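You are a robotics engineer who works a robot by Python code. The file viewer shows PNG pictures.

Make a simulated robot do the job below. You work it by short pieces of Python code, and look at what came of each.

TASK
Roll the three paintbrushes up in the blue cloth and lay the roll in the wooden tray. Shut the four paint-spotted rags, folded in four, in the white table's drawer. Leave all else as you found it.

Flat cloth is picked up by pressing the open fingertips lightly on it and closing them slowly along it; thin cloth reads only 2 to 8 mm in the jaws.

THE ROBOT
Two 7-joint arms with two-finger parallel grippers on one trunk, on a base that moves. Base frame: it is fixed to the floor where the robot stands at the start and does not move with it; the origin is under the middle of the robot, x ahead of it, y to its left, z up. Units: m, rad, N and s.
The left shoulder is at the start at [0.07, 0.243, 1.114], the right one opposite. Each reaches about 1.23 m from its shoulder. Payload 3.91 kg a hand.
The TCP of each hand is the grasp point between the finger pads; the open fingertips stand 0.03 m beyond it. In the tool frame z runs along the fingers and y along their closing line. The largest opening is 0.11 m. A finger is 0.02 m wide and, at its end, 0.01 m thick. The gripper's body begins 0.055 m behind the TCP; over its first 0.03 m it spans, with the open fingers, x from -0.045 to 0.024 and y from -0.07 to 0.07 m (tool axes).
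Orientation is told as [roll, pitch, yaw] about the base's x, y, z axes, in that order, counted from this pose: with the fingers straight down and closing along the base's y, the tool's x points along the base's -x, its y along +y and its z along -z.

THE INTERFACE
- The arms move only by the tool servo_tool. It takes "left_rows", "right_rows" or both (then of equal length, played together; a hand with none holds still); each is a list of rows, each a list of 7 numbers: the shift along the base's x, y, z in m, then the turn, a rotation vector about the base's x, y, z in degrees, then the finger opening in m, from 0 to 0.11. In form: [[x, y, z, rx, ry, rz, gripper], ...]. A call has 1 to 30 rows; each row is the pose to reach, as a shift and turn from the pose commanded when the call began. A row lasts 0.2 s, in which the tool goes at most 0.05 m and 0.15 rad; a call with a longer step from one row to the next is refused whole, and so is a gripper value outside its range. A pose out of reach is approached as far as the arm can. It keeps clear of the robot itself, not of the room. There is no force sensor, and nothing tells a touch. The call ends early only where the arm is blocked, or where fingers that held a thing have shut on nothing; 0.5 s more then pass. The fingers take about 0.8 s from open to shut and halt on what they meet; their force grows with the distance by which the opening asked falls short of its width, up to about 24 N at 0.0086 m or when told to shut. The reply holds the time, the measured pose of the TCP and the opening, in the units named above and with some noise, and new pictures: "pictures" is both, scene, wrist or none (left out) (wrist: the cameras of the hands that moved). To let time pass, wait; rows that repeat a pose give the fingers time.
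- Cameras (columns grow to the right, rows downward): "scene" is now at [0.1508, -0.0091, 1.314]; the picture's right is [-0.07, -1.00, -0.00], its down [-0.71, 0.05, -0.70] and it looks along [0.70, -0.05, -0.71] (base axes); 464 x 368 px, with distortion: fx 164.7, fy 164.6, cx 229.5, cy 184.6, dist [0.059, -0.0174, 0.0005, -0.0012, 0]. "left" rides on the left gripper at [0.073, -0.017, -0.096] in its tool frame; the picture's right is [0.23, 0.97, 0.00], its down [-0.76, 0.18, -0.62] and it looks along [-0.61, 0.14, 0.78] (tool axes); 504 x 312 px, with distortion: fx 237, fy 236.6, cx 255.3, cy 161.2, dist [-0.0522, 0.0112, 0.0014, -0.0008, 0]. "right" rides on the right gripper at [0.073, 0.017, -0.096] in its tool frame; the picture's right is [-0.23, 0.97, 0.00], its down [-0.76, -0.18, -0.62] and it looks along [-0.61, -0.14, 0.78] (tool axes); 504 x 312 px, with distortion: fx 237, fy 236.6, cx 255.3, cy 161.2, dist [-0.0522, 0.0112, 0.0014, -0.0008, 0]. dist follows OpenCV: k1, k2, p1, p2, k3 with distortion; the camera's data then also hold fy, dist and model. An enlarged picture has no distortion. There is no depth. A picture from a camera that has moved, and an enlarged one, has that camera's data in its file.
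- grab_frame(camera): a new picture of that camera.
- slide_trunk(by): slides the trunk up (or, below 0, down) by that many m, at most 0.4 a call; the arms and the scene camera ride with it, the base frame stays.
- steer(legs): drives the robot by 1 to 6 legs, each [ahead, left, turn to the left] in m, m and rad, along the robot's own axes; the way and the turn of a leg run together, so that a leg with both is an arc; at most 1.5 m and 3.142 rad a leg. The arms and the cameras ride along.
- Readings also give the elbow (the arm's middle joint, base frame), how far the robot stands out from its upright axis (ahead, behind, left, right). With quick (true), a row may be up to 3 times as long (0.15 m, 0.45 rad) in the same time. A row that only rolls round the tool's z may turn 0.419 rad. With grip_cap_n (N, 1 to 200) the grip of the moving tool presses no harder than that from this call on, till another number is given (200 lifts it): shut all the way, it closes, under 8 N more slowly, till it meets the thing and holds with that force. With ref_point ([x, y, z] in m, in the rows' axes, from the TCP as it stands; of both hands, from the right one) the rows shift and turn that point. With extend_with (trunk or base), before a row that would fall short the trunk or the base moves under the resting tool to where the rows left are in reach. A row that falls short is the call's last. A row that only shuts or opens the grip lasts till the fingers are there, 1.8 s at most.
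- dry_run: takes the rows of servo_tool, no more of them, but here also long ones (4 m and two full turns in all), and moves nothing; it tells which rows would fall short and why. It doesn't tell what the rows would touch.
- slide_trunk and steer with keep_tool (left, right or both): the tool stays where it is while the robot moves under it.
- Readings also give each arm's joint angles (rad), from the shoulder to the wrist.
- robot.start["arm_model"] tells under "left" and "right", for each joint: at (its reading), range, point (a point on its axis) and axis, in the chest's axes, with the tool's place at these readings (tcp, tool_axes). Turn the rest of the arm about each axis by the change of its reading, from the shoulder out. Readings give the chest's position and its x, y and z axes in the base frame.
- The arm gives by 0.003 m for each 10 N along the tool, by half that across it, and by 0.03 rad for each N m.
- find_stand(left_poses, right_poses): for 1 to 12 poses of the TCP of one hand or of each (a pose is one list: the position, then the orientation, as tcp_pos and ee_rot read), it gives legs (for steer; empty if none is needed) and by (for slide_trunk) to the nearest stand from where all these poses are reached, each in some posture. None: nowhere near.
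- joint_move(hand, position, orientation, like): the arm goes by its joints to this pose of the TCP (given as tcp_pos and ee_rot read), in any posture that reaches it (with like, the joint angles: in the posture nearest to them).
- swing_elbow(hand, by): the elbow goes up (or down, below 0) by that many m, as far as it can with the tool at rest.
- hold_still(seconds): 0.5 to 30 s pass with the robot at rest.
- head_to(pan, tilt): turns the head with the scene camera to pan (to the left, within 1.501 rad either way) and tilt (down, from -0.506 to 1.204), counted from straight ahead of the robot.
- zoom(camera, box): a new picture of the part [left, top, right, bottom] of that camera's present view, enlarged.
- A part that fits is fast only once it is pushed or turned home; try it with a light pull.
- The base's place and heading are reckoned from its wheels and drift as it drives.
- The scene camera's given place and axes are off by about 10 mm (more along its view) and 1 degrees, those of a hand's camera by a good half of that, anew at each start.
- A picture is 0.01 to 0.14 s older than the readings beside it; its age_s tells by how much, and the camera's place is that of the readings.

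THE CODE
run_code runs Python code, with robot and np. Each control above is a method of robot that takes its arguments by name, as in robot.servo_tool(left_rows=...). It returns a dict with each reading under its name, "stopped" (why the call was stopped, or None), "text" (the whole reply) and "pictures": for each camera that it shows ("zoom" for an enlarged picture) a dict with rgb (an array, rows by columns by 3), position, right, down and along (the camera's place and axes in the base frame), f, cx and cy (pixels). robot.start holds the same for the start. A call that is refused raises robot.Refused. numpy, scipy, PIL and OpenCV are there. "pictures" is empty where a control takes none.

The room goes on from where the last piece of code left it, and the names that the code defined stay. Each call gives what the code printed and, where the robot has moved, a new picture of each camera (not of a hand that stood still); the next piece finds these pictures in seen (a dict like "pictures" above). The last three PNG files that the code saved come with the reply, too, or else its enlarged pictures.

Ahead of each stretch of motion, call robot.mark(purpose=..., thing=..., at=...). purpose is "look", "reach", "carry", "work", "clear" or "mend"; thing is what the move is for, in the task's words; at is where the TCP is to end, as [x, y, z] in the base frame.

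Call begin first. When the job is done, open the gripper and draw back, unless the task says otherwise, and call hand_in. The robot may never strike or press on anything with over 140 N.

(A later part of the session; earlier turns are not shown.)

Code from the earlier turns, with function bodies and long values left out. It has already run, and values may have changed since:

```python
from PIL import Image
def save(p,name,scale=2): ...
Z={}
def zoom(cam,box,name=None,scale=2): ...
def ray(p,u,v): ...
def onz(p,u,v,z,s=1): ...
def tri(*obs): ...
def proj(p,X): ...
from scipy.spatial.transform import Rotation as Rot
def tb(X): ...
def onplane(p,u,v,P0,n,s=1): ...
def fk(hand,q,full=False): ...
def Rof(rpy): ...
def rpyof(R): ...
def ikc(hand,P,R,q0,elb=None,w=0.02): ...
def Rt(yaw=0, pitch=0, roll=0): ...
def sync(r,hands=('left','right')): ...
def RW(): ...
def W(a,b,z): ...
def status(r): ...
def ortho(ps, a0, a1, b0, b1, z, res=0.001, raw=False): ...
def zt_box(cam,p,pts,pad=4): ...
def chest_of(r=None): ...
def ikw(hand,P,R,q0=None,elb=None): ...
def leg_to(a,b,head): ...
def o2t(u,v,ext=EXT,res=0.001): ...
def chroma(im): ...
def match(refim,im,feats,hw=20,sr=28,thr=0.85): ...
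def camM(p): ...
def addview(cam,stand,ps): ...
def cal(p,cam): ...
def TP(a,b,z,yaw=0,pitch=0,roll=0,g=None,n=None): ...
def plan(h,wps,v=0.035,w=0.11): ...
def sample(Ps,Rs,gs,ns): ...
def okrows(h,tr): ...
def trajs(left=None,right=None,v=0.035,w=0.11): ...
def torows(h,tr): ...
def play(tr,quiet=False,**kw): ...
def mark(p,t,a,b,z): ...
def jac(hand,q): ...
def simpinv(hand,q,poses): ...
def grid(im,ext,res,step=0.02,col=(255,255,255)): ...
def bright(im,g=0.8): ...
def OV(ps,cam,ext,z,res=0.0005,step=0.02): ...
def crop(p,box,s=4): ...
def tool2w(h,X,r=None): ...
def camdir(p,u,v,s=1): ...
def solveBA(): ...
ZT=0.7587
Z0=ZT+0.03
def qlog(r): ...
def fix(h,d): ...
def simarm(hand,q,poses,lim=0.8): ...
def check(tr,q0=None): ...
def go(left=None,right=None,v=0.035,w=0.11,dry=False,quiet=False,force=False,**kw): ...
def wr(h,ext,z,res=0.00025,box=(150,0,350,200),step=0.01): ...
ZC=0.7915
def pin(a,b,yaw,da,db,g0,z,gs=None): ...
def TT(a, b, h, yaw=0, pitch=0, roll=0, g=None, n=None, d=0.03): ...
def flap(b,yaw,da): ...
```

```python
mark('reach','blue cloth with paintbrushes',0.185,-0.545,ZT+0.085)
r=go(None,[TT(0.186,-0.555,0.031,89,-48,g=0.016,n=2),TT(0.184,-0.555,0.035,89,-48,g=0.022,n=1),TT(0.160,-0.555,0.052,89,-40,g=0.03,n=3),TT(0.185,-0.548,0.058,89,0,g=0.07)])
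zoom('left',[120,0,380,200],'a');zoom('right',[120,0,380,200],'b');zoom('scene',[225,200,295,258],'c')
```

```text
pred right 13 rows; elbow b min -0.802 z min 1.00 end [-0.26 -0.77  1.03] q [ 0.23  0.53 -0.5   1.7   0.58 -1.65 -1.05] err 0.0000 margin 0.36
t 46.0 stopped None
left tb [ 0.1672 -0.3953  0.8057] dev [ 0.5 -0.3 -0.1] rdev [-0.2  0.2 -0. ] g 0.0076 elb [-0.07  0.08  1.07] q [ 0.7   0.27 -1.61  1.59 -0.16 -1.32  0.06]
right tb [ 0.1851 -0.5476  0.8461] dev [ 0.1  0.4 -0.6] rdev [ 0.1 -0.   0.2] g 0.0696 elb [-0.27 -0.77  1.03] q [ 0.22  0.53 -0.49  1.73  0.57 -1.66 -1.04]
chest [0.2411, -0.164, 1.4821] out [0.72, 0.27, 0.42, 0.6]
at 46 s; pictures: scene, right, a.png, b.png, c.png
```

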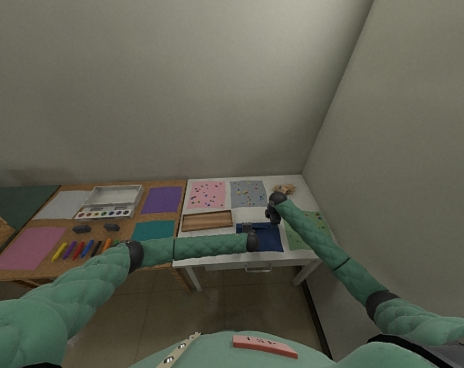

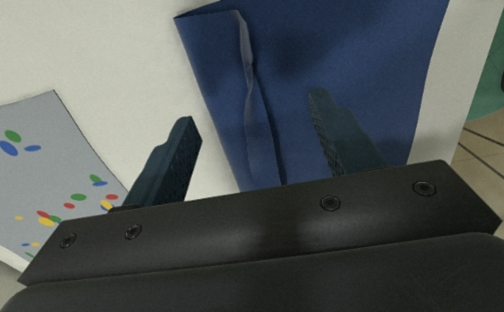

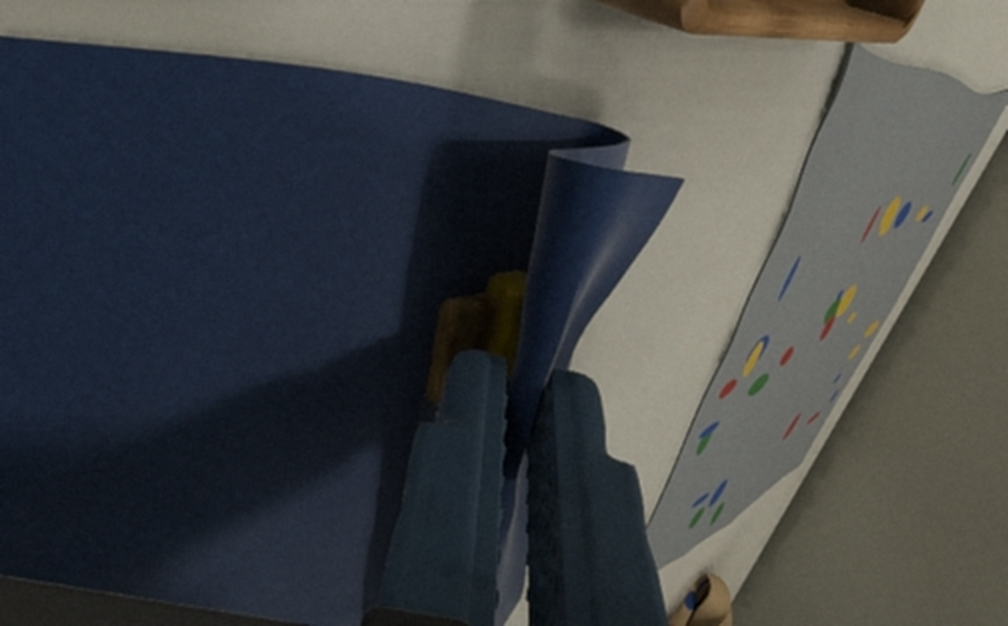

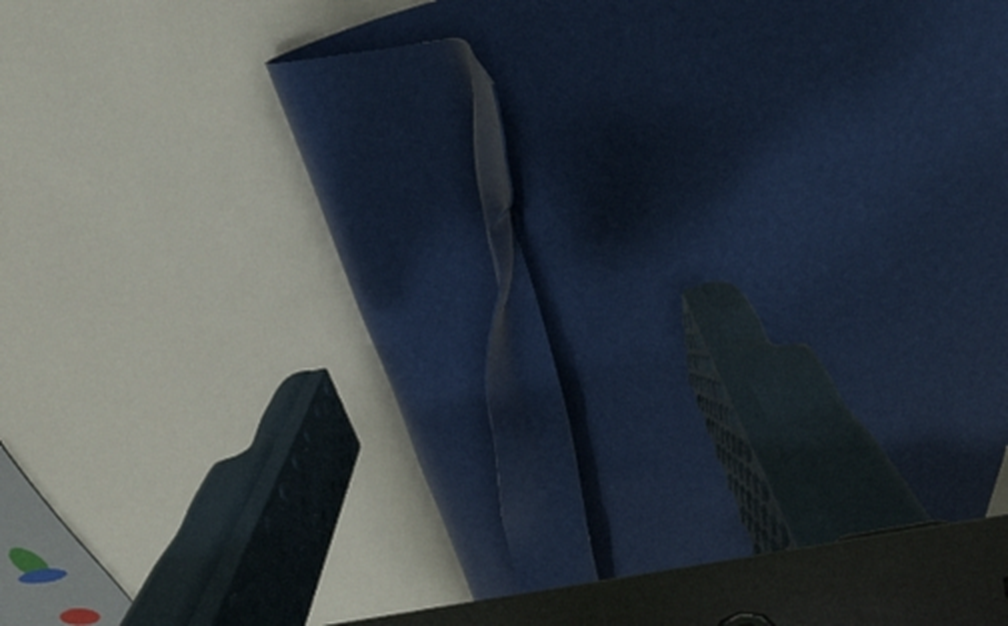

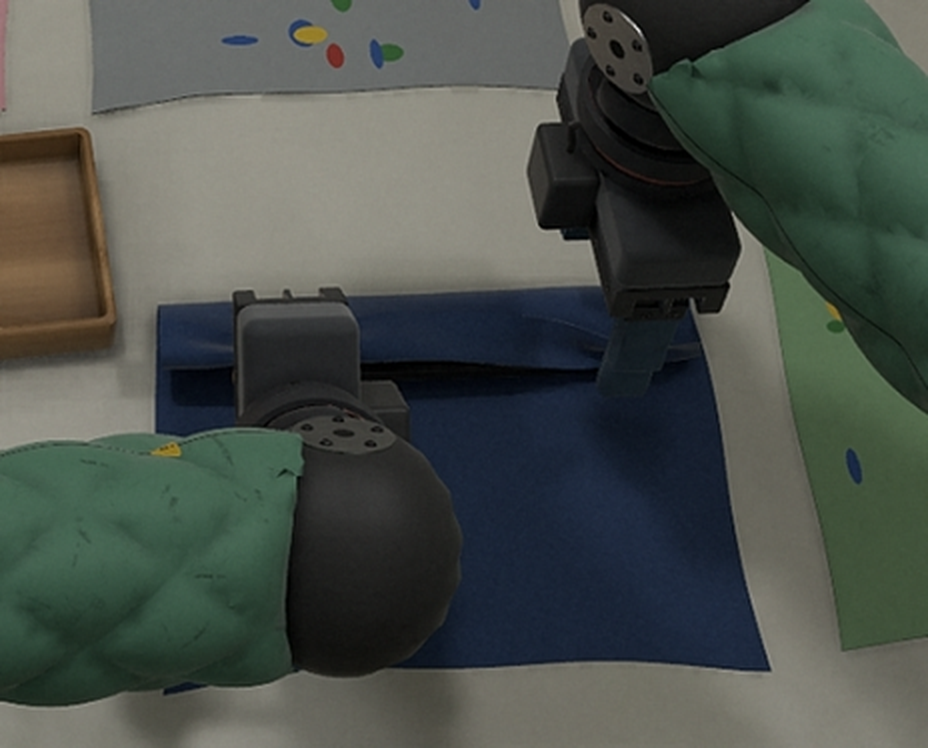

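```python
def zb(cam,box,name,g=0.55,s=2):
    p=zoom(cam,box);Z[name]=p;save(dict(rgb=bright(np.asarray(p['rgb']),g)),name+'.png',s);return p
zb('right',[200,0,300,110],'a');zb('right',[210,90,310,200],'b');zb('scene',[248,216,286,236],'c')
```

```text
at 46 s; pictures: a.png, b.png, c.png
```

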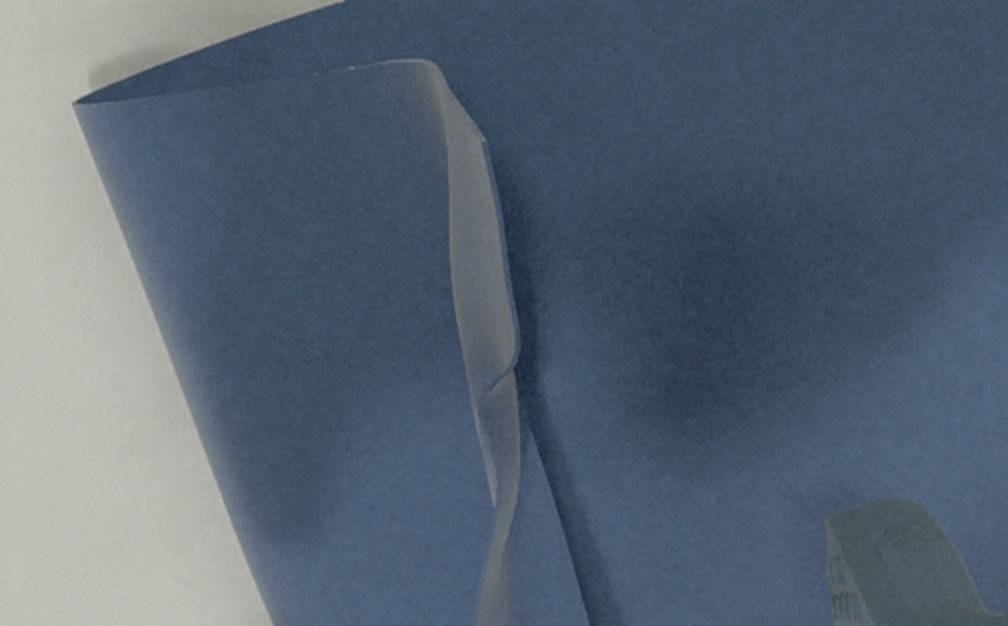

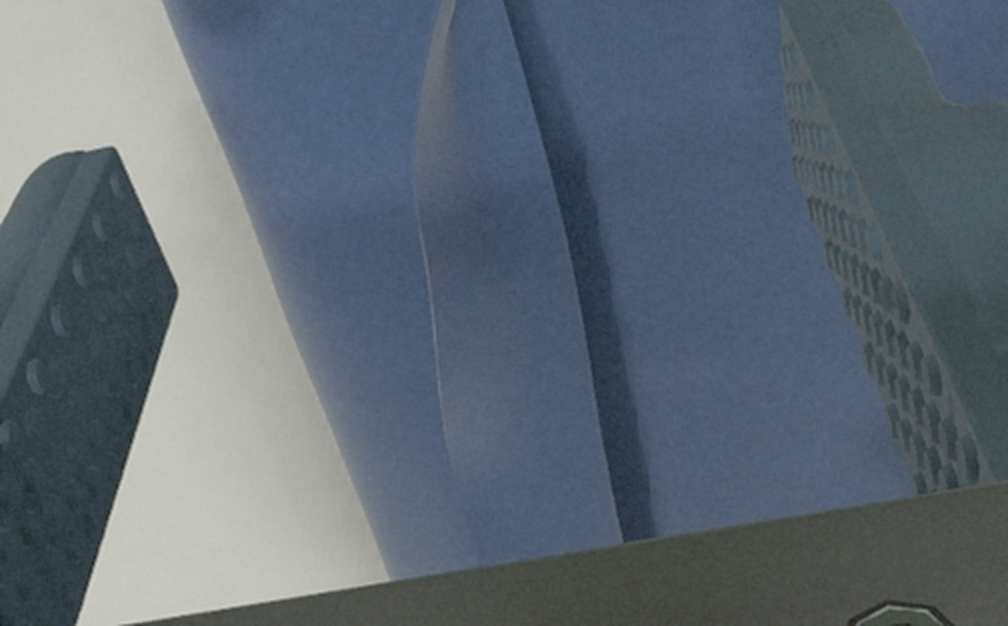

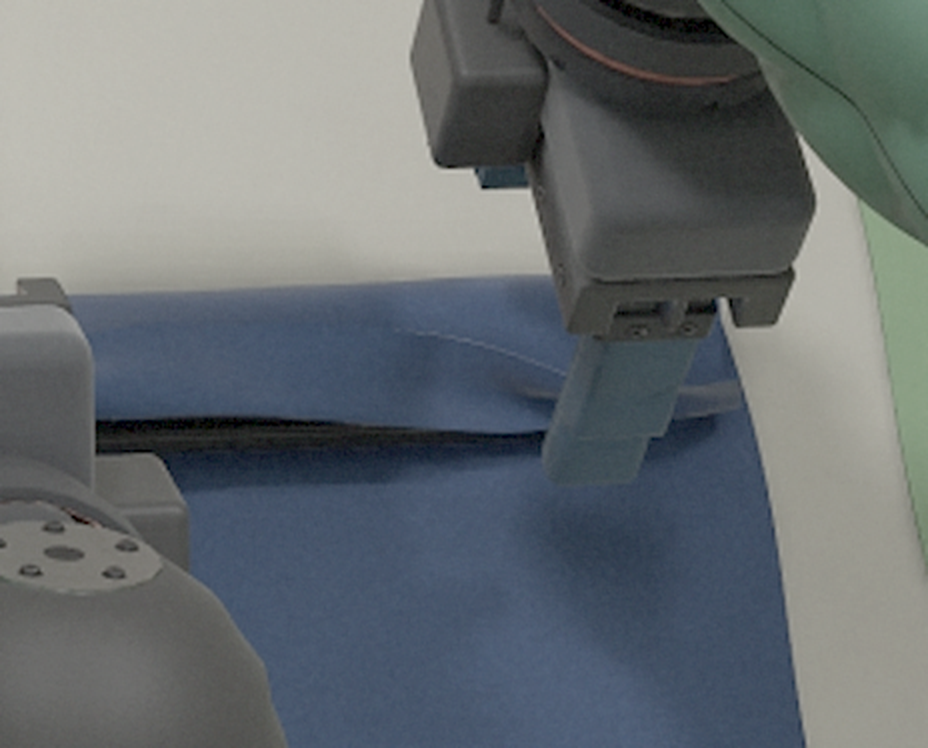

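```python
ext=(0.14,0.26,-0.63,-0.33)
def sc(box): return zoom('scene',box)
p1=sc([228,205,292,250]);p2=robot.grab_frame(camera='right')['pictures']['right'];p3=zoom('right',[150,0,350,200]);p4=zoom('left',[150,0,350,200])
ims=[grid(bright(ortho([cal(p,c) for p in ps],*ext,ZT+0.012,0.0003),0.55),ext,0.0003,0.01) for ps,c in (([p1],'scene'),([p2,p3],'right'),([p4],'left'))]
Image.fromarray(np.vstack(ims)).save('o1.png')
```

```text
at 46 s; pictures: o1.png
```

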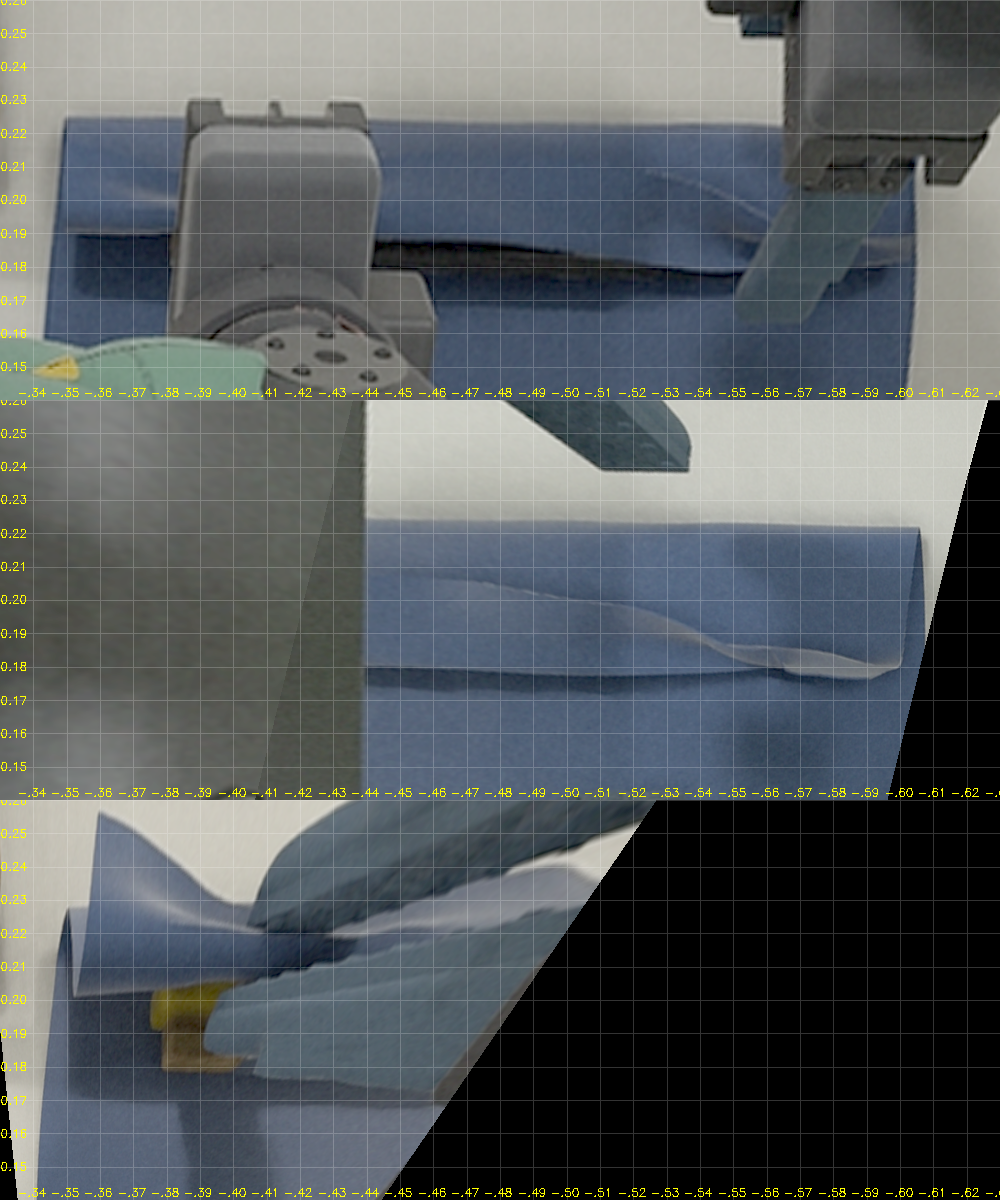

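```python
mark('work','blue cloth with paintbrushes',0.2,-0.538,ZT+0.051)
r=go([TT(0.189,-0.395,0.027,-91,-48,n=3),TT(0.189,-0.395,0.027,-91,-48,n=2),TT(0.188,-0.395,0.031,-91,-48,g=0.016,n=2),TT(0.186,-0.395,0.035,-91,-48,g=0.022,n=1),TT(0.160,-0.395,0.052,-91,-40,g=0.03,n=3),TT(0.20,-0.395,0.075,-91,-5,g=0.04,n=5)],
     [TT(0.243,-0.54,0.052,89,0,n=3),TT(0.247,-0.54,0.022,89,0,n=2),TT(0.245,-0.54,0.0215,89,0,n=2),TT(0.240,-0.54,0.0215,89,0,n=1),TT(0.222,-0.539,0.0215,89,0,n=3),TT(0.203,-0.538,0.020,89,0,n=5)])
zb('left',[120,0,380,200],'a',0.6);zb('right',[120,0,380,200],'b',0.6);zb('scene',[228,205,292,250],'c',0.6)
```

```text
pred left 16 rows; elbow b min 0.060 z min 1.07 end [-0.02  0.06  1.11] q [ 0.8   0.23 -1.38  1.5   0.74 -1.47 -0.37] err 0.0000 margin 0.54
 pred right 16 rows; elbow b min -0.766 z min 1.03 end [-0.24 -0.77  1.03] q [ 0.28  0.52 -0.57  1.61  0.58 -1.57 -1.04] err 0.0000 margin 0.37
t 49.8 stopped None
left tb [ 0.1971 -0.3953  0.864 ] dev [-0.3 -0.3  0.4] rdev [ 0.   0.  -0.3] g 0.0396 elb [-0.02  0.07  1.12] q [ 0.8   0.24 -1.38  1.52  0.74 -1.47 -0.36]
right tb [ 0.2031 -0.5374  0.8083] dev [ 0.1  0.6 -0.4] rdev [ 0.1 -0.1  0.1] g 0.0696 elb [-0.26 -0.75  1.02] q [ 0.24  0.49 -0.52  1.63  0.54 -1.59 -1.07]
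chest [0.2416, -0.1641, 1.4834] out [0.74, 0.27, 0.42, 0.58]
at 50 s; pictures: scene, right, left, a.png, b.png, c.png
```

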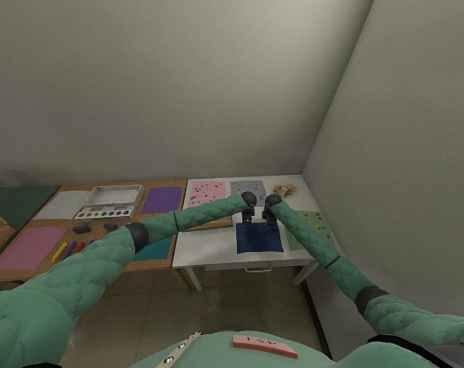

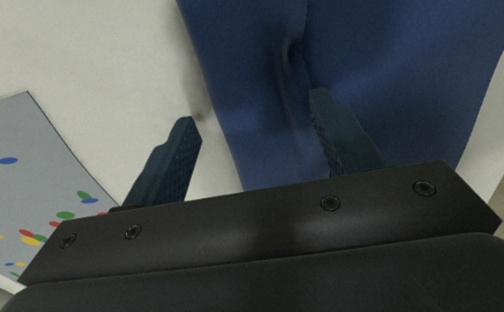

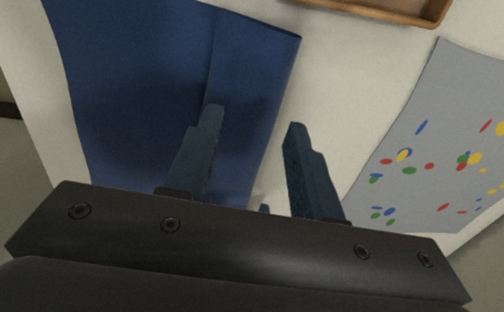

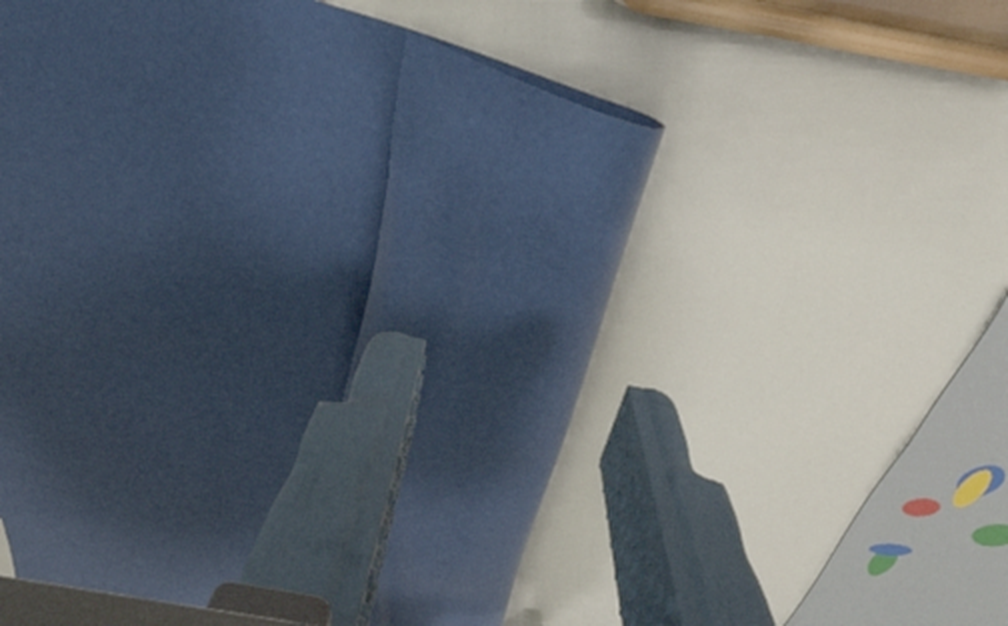

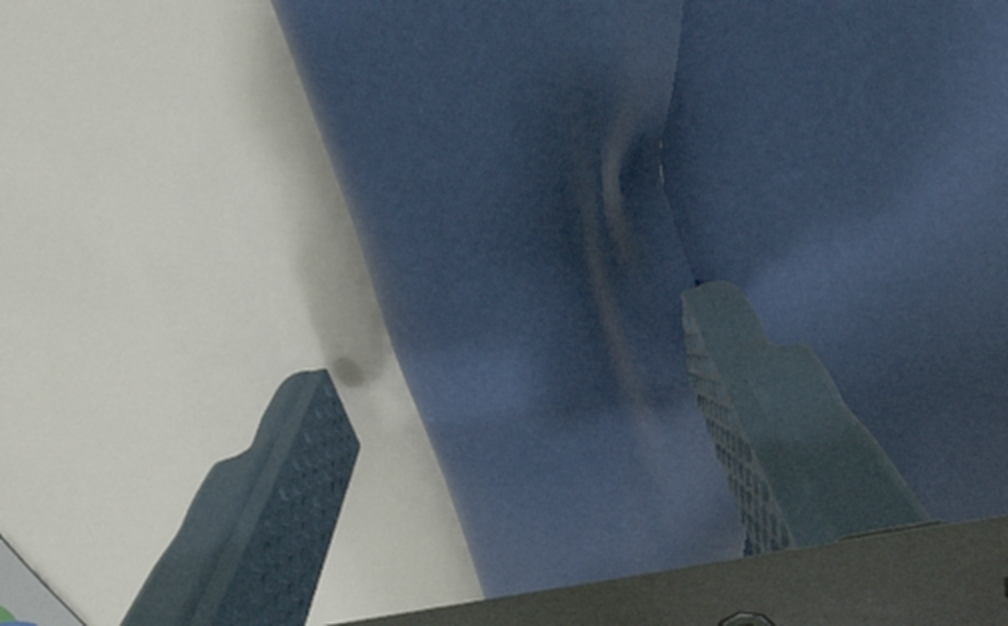

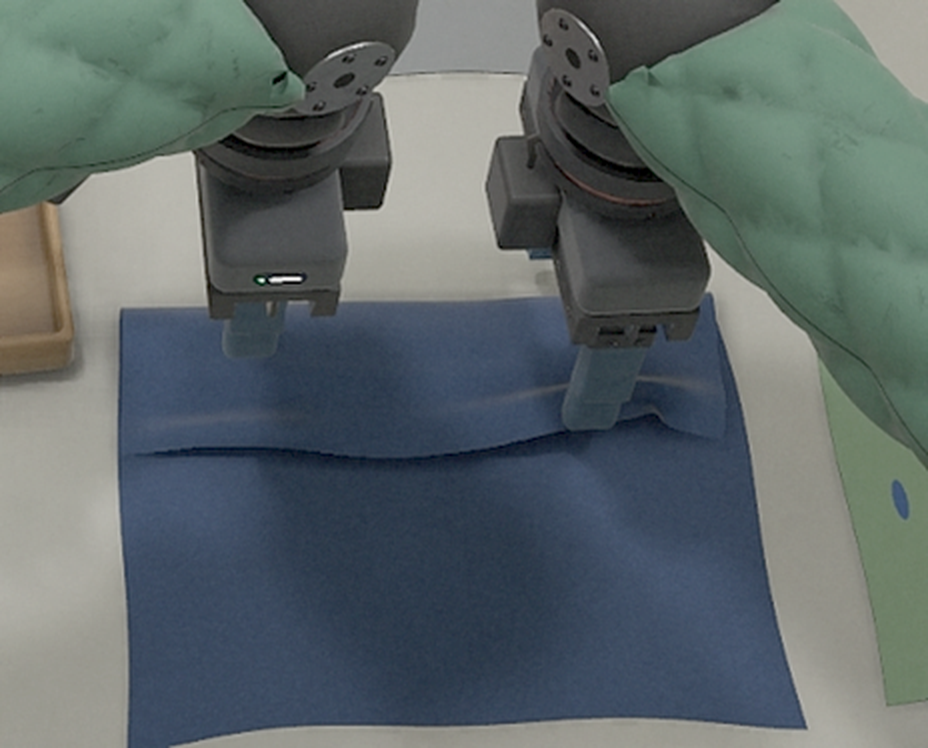

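```python
mark('reach','blue cloth with paintbrushes',0.2005,-0.538,ZT+0.0355)
r=go(None,[TT(0.2005,-0.538,0.0055,89,0,n=3),TT(0.2005,-0.538,0.0055,89,0,g=0.058,n=1),TT(0.2005,-0.538,0.0055,89,0,g=0.025,n=1)],grip_cap_n=16)
zb('right',[120,0,380,200],'b',0.6);zb('scene',[228,205,292,250],'c',0.6)
```

```text
pred right 5 rows; elbow b min -0.750 z min 1.02 end [-0.25 -0.75  1.02] q [ 0.24  0.48 -0.53  1.59  0.53 -1.57 -1.08] err 0.0000 margin 0.43
t 52.5 stopped None
left tb [ 0.1971 -0.3952  0.8635] dev [-0.3 -0.2 -0.1] rdev [ 0.1 -0.1 -0.3] g 0.0396 elb [-0.02  0.06  1.12] q [ 0.8   0.24 -1.39  1.52  0.74 -1.47 -0.36]
right tb [ 0.2001 -0.5379  0.7942] dev [-0.4  0.1  0. ] rdev [ 0.1 -0.   0.2] g 0.0382 elb [-0.26 -0.75  1.02] q [ 0.24  0.49 -0.52  1.61  0.53 -1.57 -1.08]
chest [0.2411, -0.1639, 1.4835] out [0.73, 0.27, 0.42, 0.58]
at 54 s; pictures: scene, right, b.png, c.png
```

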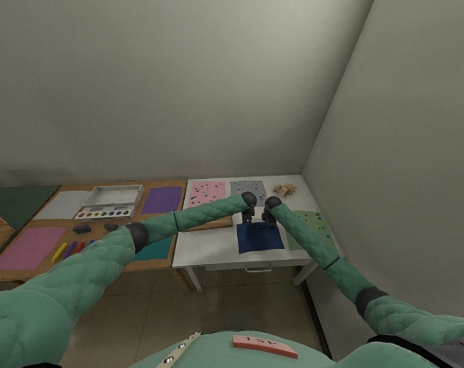

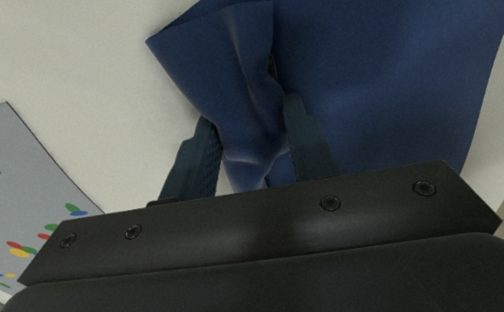

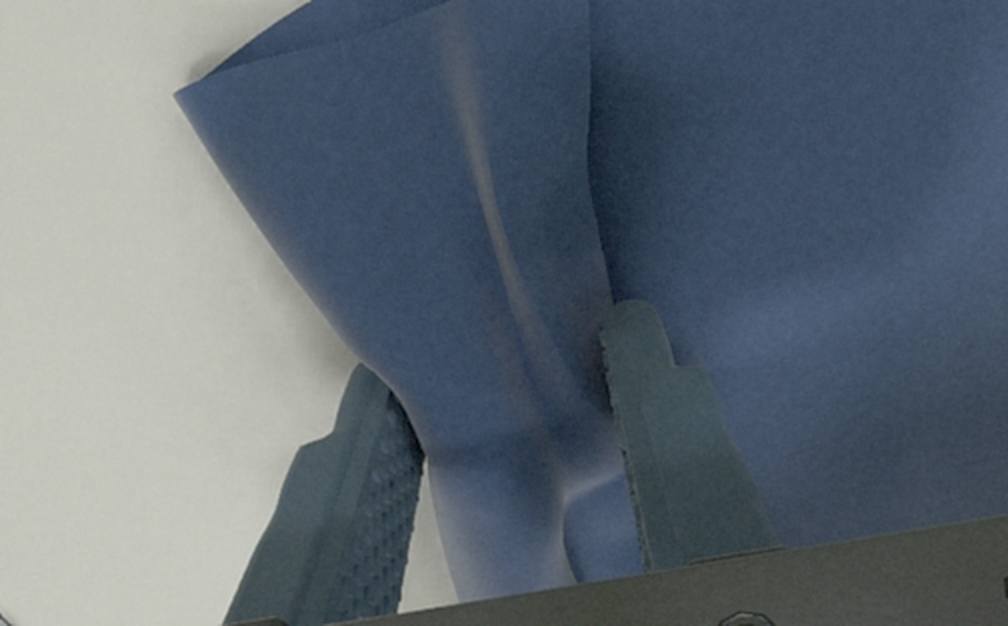

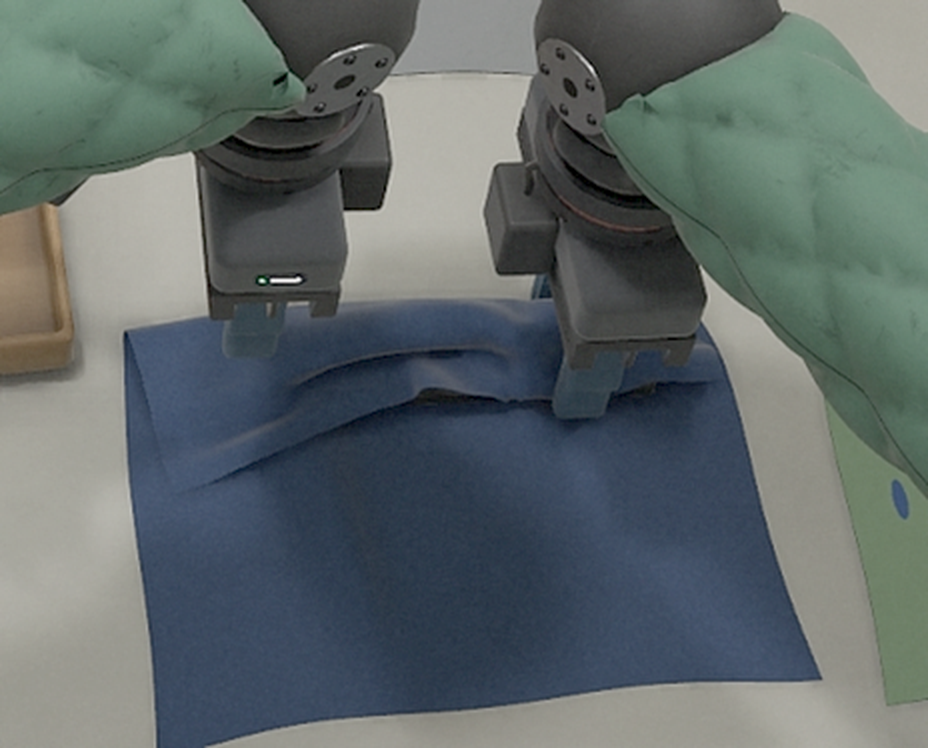

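```python
zb('left',[120,0,380,200],'a',0.6);zb('scene',[233,215,272,245],'b',0.55)
ext=(0.10,0.26,-0.63,-0.33)
p1=sc([228,205,292,250]);p2=robot.grab_frame(camera='right')['pictures']['right'];p3=zoom('right',[150,0,350,200]);p4=Z['a']
ims=[grid(bright(ortho([cal(p,c) for p in ps],*ext,ZT+0.012,0.0003),0.55),ext,0.0003,0.01) for ps,c in (([p1],'scene'),([p4],'left'))]
Image.fromarray(np.vstack(ims)).save('o1.png')
```

```text
at 61 s; pictures: a.png, b.png, o1.png
```

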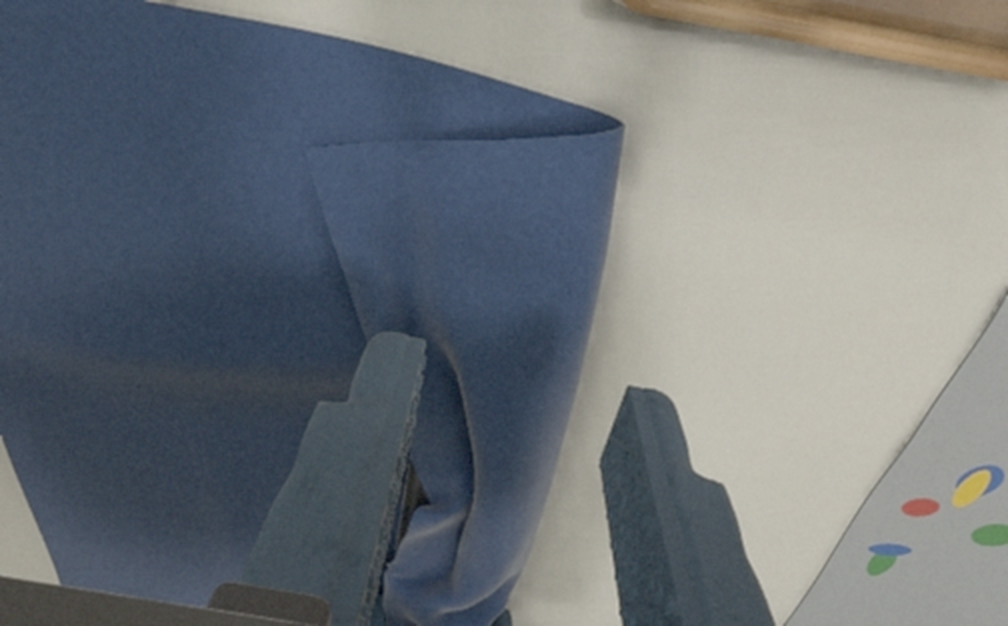

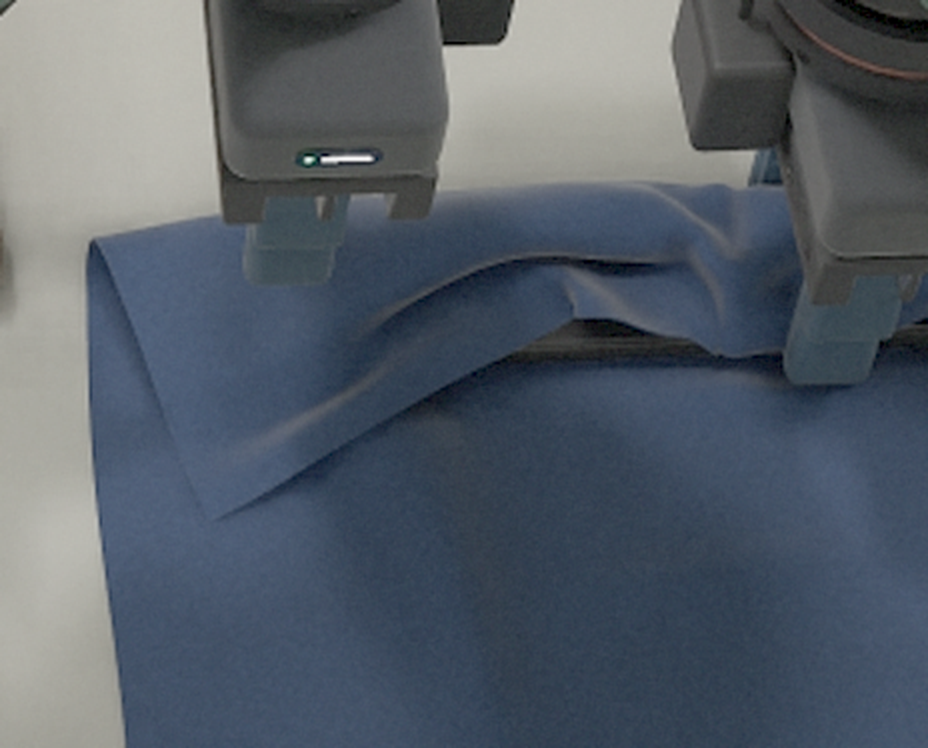

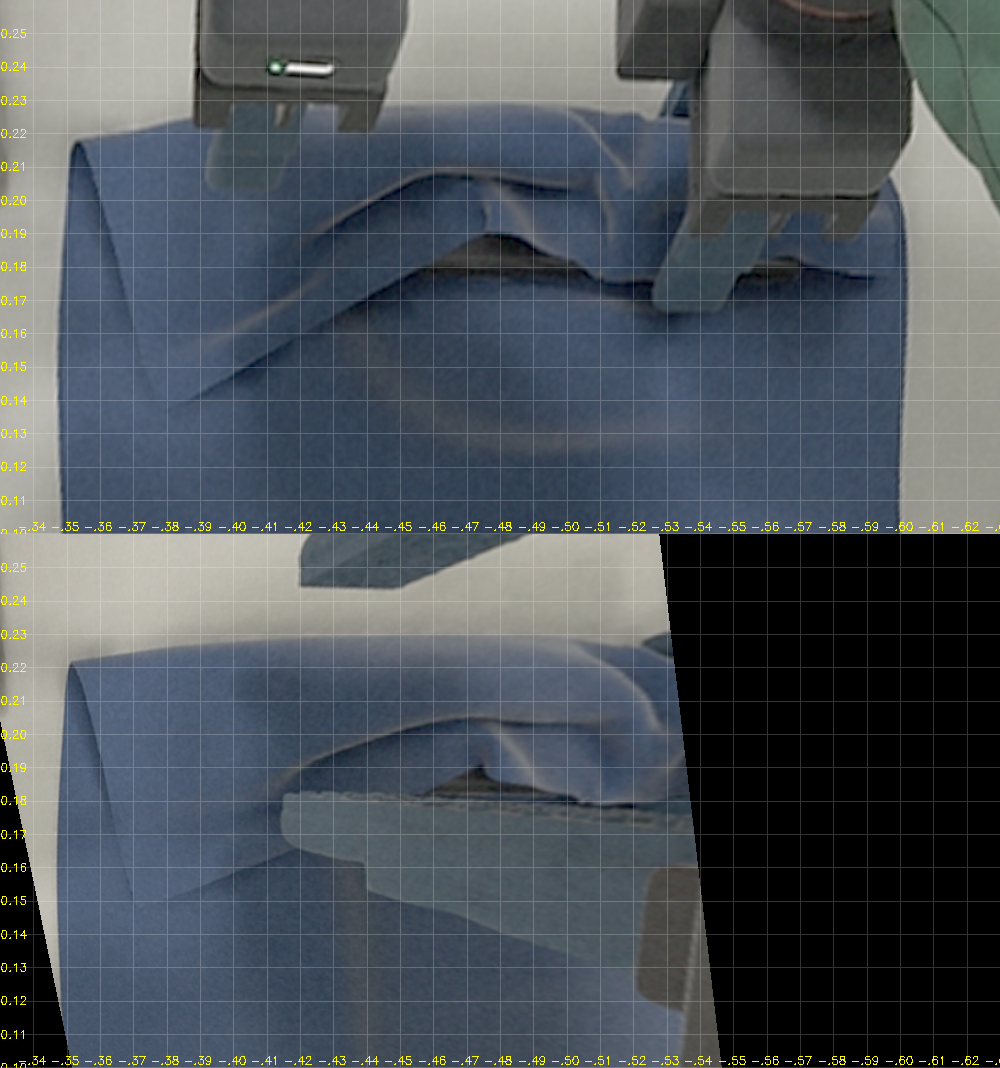

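```python
mark('mend','blue cloth with paintbrushes',0.2005,-0.538,ZT+0.037)
r=go(None,[TT(0.2005,-0.538,0.007,89,0,n=1)],grip_cap_n=5)
z1=robot.zoom(camera='scene',box=[228,205,292,250]);z2=robot.zoom(camera='scene',box=[228,205,292,250])
print(z1['text'],z2['text'])
Image.fromarray(bright(np.vstack([z1['pictures']['zoom']['rgb'],z2['pictures']['zoom']['rgb']]),0.55)).resize((800,1290),Image.LANCZOS).save('a.png')
```

```text
pred right 1 rows; elbow b min -0.749 z min 1.02 end [-0.25 -0.75  1.02] q [ 0.25  0.48 -0.53  1.59  0.54 -1.57 -1.08] err 0.0000 margin 0.44
t 62.2 stopped None
left tb [ 0.1972 -0.3953  0.8636] dev [-0.2 -0.3  0. ] rdev [ 0.1 -0.1 -0.3] g 0.0396 elb [-0.02  0.06  1.12] q [ 0.8   0.24 -1.39  1.52  0.74 -1.47 -0.36]
right tb [ 0.2001 -0.5376  0.7955] dev [-0.4  0.4 -0.2] rdev [ 0.2 -0.   0.2] g 0.0388 elb [-0.26 -0.75  1.02] q [ 0.24  0.49 -0.52  1.61  0.54 -1.57 -1.07]
chest [0.2414, -0.164, 1.4834] out [0.73, 0.27, 0.42, 0.58]
7.30 times; it has an f, cx and cy of its own 7.30 times; it has an f, cx and cy of its own
at 63 s; pictures: scene, a.png
```

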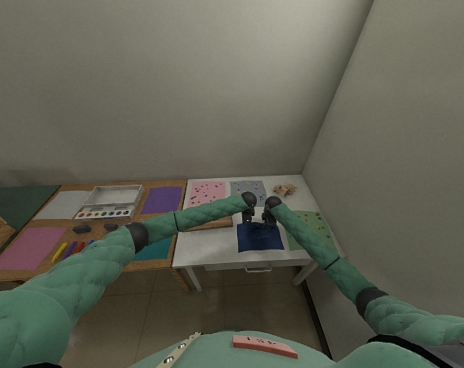

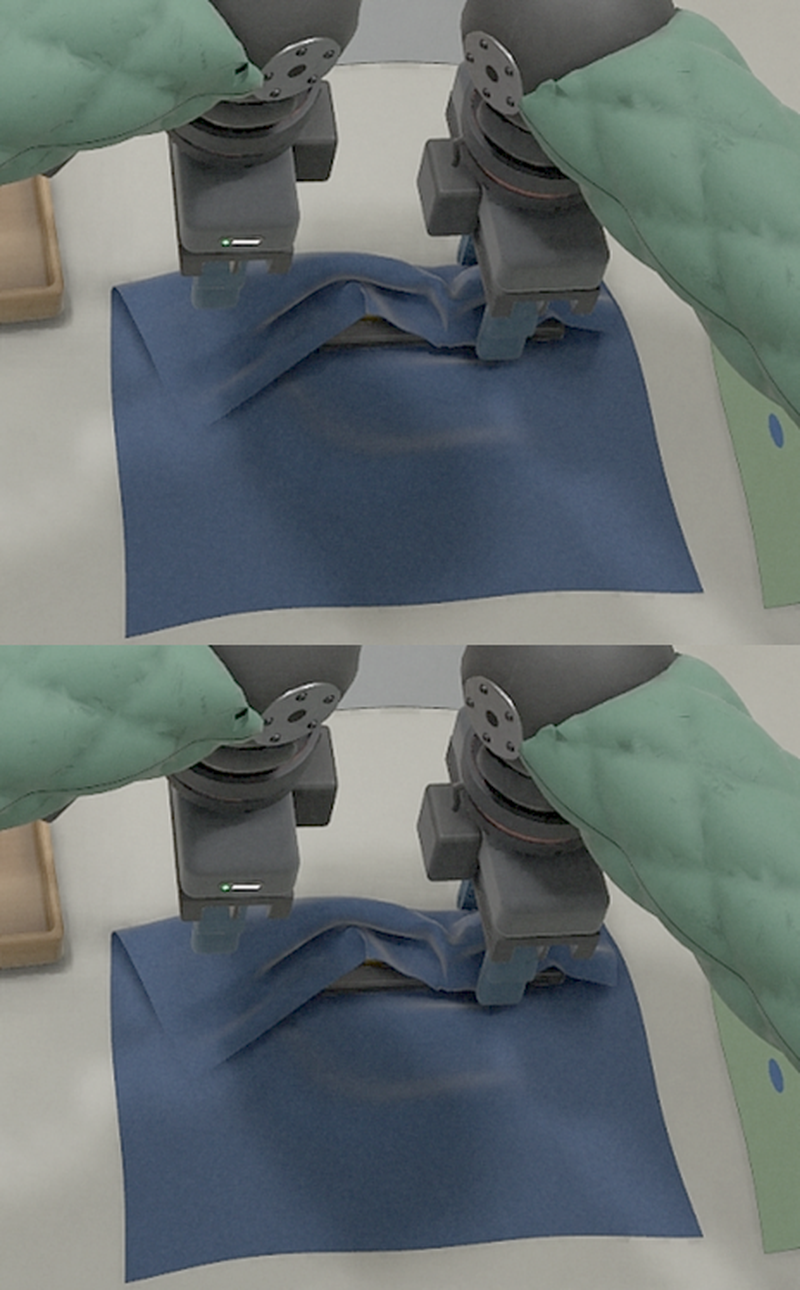

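```python
mark('mend','blue cloth with paintbrushes',0.2005,-0.538,ZT+0.037)
r=go(None,[TT(0.2005,-0.538,0.007,89,0,g=0.05,n=1)])
zb('left',[120,0,380,200],'a',0.6);zb('right',[120,0,380,200],'b',0.6);zb('scene',[228,205,292,250],'c',0.55)
```

```text
pred right 1 rows; elbow b min -0.749 z min 1.02 end [-0.25 -0.75  1.02] q [ 0.25  0.48 -0.53  1.59  0.54 -1.57 -1.08] err 0.0000 margin 0.44
t 65.0 stopped None
left tb [ 0.1971 -0.3953  0.8636] dev [-0.3 -0.3  0. ] rdev [ 0.1 -0.1 -0.3] g 0.0396 elb [-0.02  0.06  1.12] q [ 0.8   0.24 -1.39  1.52  0.74 -1.47 -0.36]
right tb [ 0.2001 -0.5373  0.7958] dev [-0.4  0.7  0.1] rdev [0.3 0.1 0.2] g 0.0496 elb [-0.26 -0.75  1.02] q [ 0.24  0.49 -0.52  1.61  0.54 -1.57 -1.08]
chest [0.2413, -0.164, 1.4834] out [0.73, 0.27, 0.42, 0.58]
at 65 s; pictures: scene, right, a.png, b.png, c.png
```

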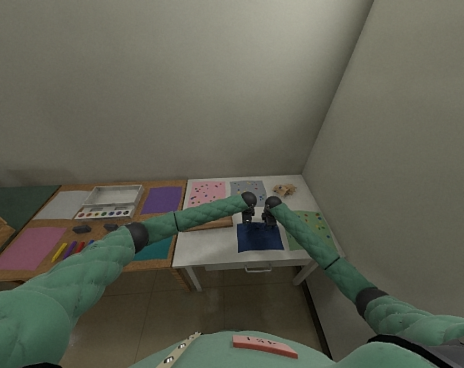

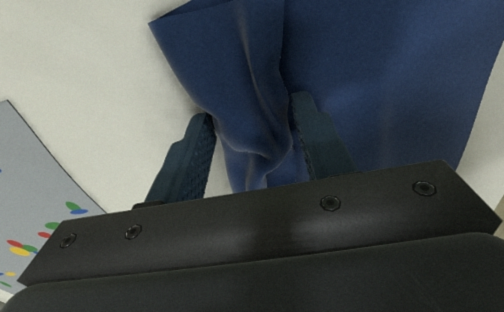

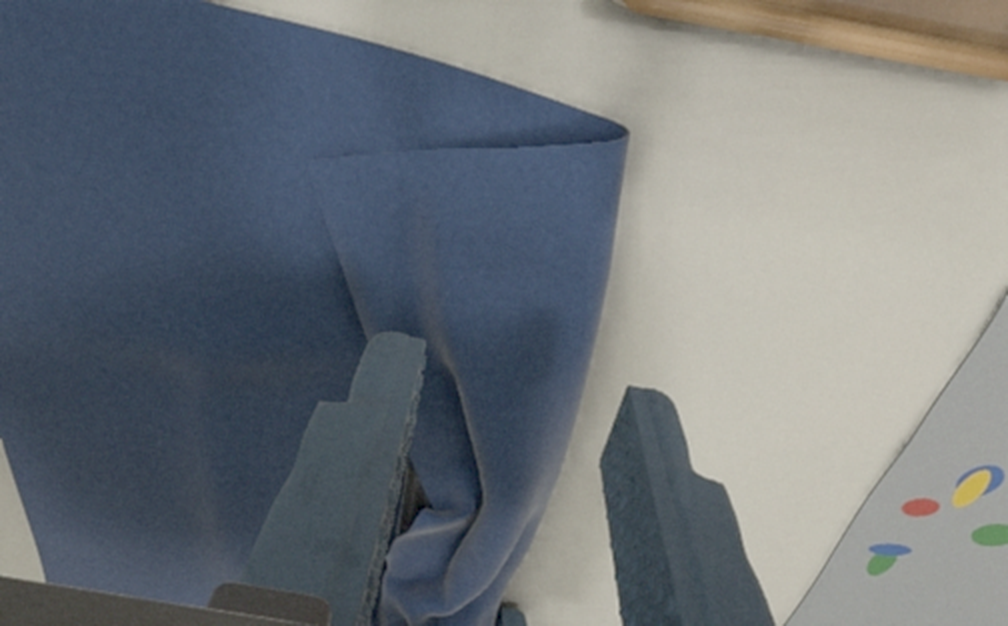

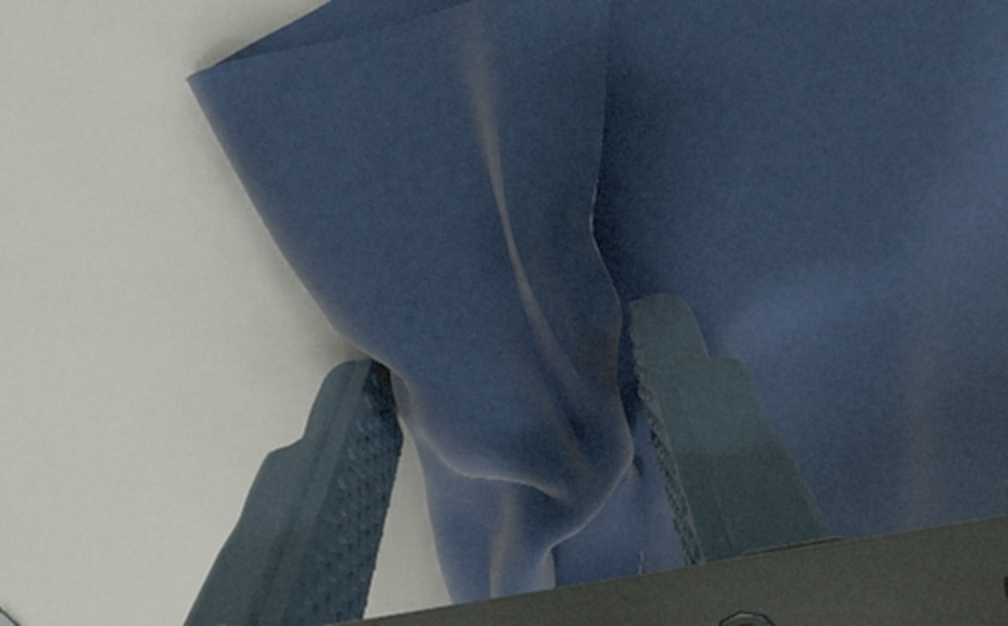

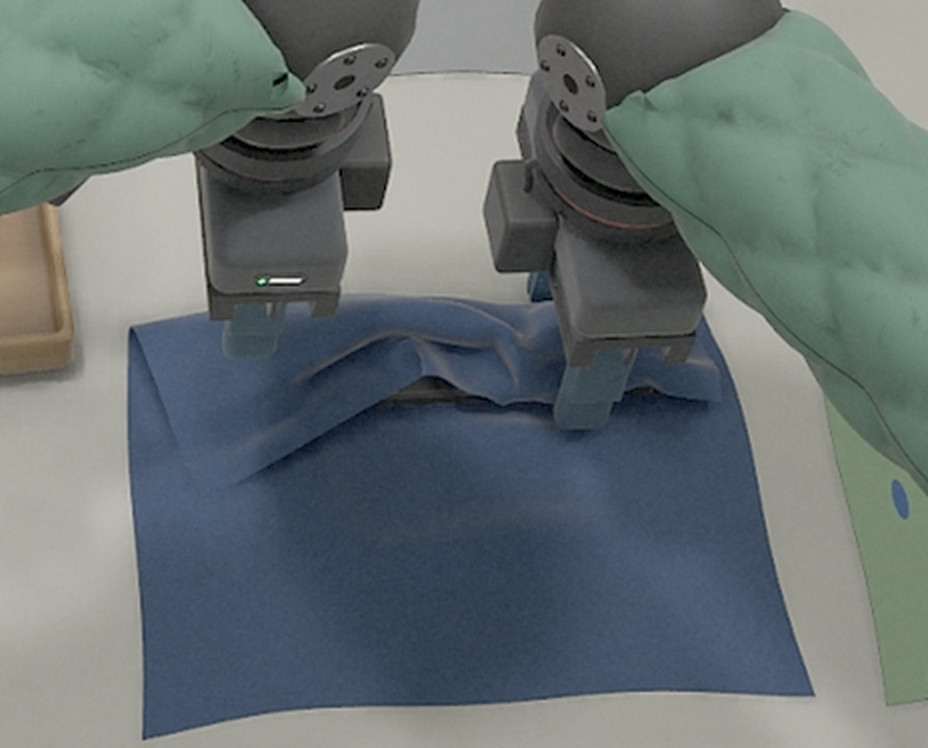

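```python
def TR(a,b,h,yaw,pitch,lean=0,d=0.03,g=None,n=None,off=0,back=0):
    # pose by a point d beyond the TCP; lean is about the closing line, pitch about the roll's axis; off shifts across, to the far/upper side; back draws back along the fingers
    Ry=Rot.from_euler('y',pitch,degrees=True).as_matrix()
    R=RW()@Ry@Rt(yaw,0,lean);return dict(P=W(a,b,ZT+h)-(d+back)*R[:,2]+off*(RW()@Ry[:,0]),R=R,g=g,n=n)
bA,lA,bB,lB=-0.495,10,-0.42,-20
mark('mend','blue cloth with paintbrushes',0.2005,bA,ZT+0.036)
r=go([TR(0.215,-0.37,0.085,-91,15,-15,g=0.05,n=4),TR(0.24,-0.385,0.085,-91,30,lB,g=0.05,n=4),TR(0.24,-0.385,0.085,-91,30,lB,n=1)],
     [TR(0.201,-0.53,0.014,89,0,2,g=0.064,n=2),TR(0.201,bA,0.016,89,0,lA,n=3),TR(0.2005,bA,0.0065,89,0,lA,g=0.056,n=2)])
r=go(None,[TR(0.2005,bA,0.0065,89,0,lA,g=0.0405,n=1)],grip_cap_n=3)
zb('right',[120,0,380,200],'b',0.6);zb('scene',[228,205,292,250],'c',0.55)
```

```text
pred left 10 rows; elbow b min 0.030 z min 1.11 end [-0.01  0.03  1.11] q [ 0.79  0.17 -1.13  1.12  1.38 -1.54 -0.73] err 0.0000 margin 0.47
 pred right 10 rows; elbow b min -0.749 z min 1.01 end [-0.26 -0.73  1.01] q [ 0.22  0.44 -0.48  1.58  0.65 -1.51 -1.12] err 0.0000 margin 0.44
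t 67.6 stopped None
left tb [ 0.2539 -0.3752  0.8676] dev [-0.2 -0.5 -0.5] rdev [-0.1  0.1 -0.1] g 0.0504 elb [-0.02  0.03  1.11] q [ 0.78  0.18 -1.11  1.15  1.37 -1.54 -0.72]
right tb [ 0.2003 -0.4999  0.7944] dev [-0.2  0.3 -0.3] rdev [0.2 0.  0.2] g 0.0548 elb [-0.27 -0.73  1.01] q [ 0.22  0.44 -0.47  1.6   0.64 -1.52 -1.12]
chest [0.2419, -0.1634, 1.4829] out [0.89, 0.27, 0.4, 0.56]
 pred right 1 rows; elbow b min -0.728 z min 1.01 end [-0.26 -0.73  1.01] q [ 0.22  0.44 -0.47  1.58  0.65 -1.51 -1.12] err 0.0000 margin 0.49
t 69.3 stopped None
left tb [ 0.2538 -0.375   0.8677] dev [-0.3 -0.3 -0.4] rdev [-0.1  0.1 -0.1] g 0.0504 elb [-0.02  0.04  1.11] q [ 0.78  0.18 -1.11  1.15  1.37 -1.54 -0.72]
right tb [ 0.2003 -0.4994  0.7943] dev [-0.2  0.8 -0.4] rdev [0.1 0.1 0.2] g 0.0404 elb [-0.27 -0.73  1.01] q [ 0.22  0.44 -0.47  1.6   0.64 -1.52 -1.12]
chest [0.2416, -0.1635, 1.4829] out [0.89, 0.27, 0.4, 0.56]
at 69 s; pictures: scene, right, left, b.png, c.png
```

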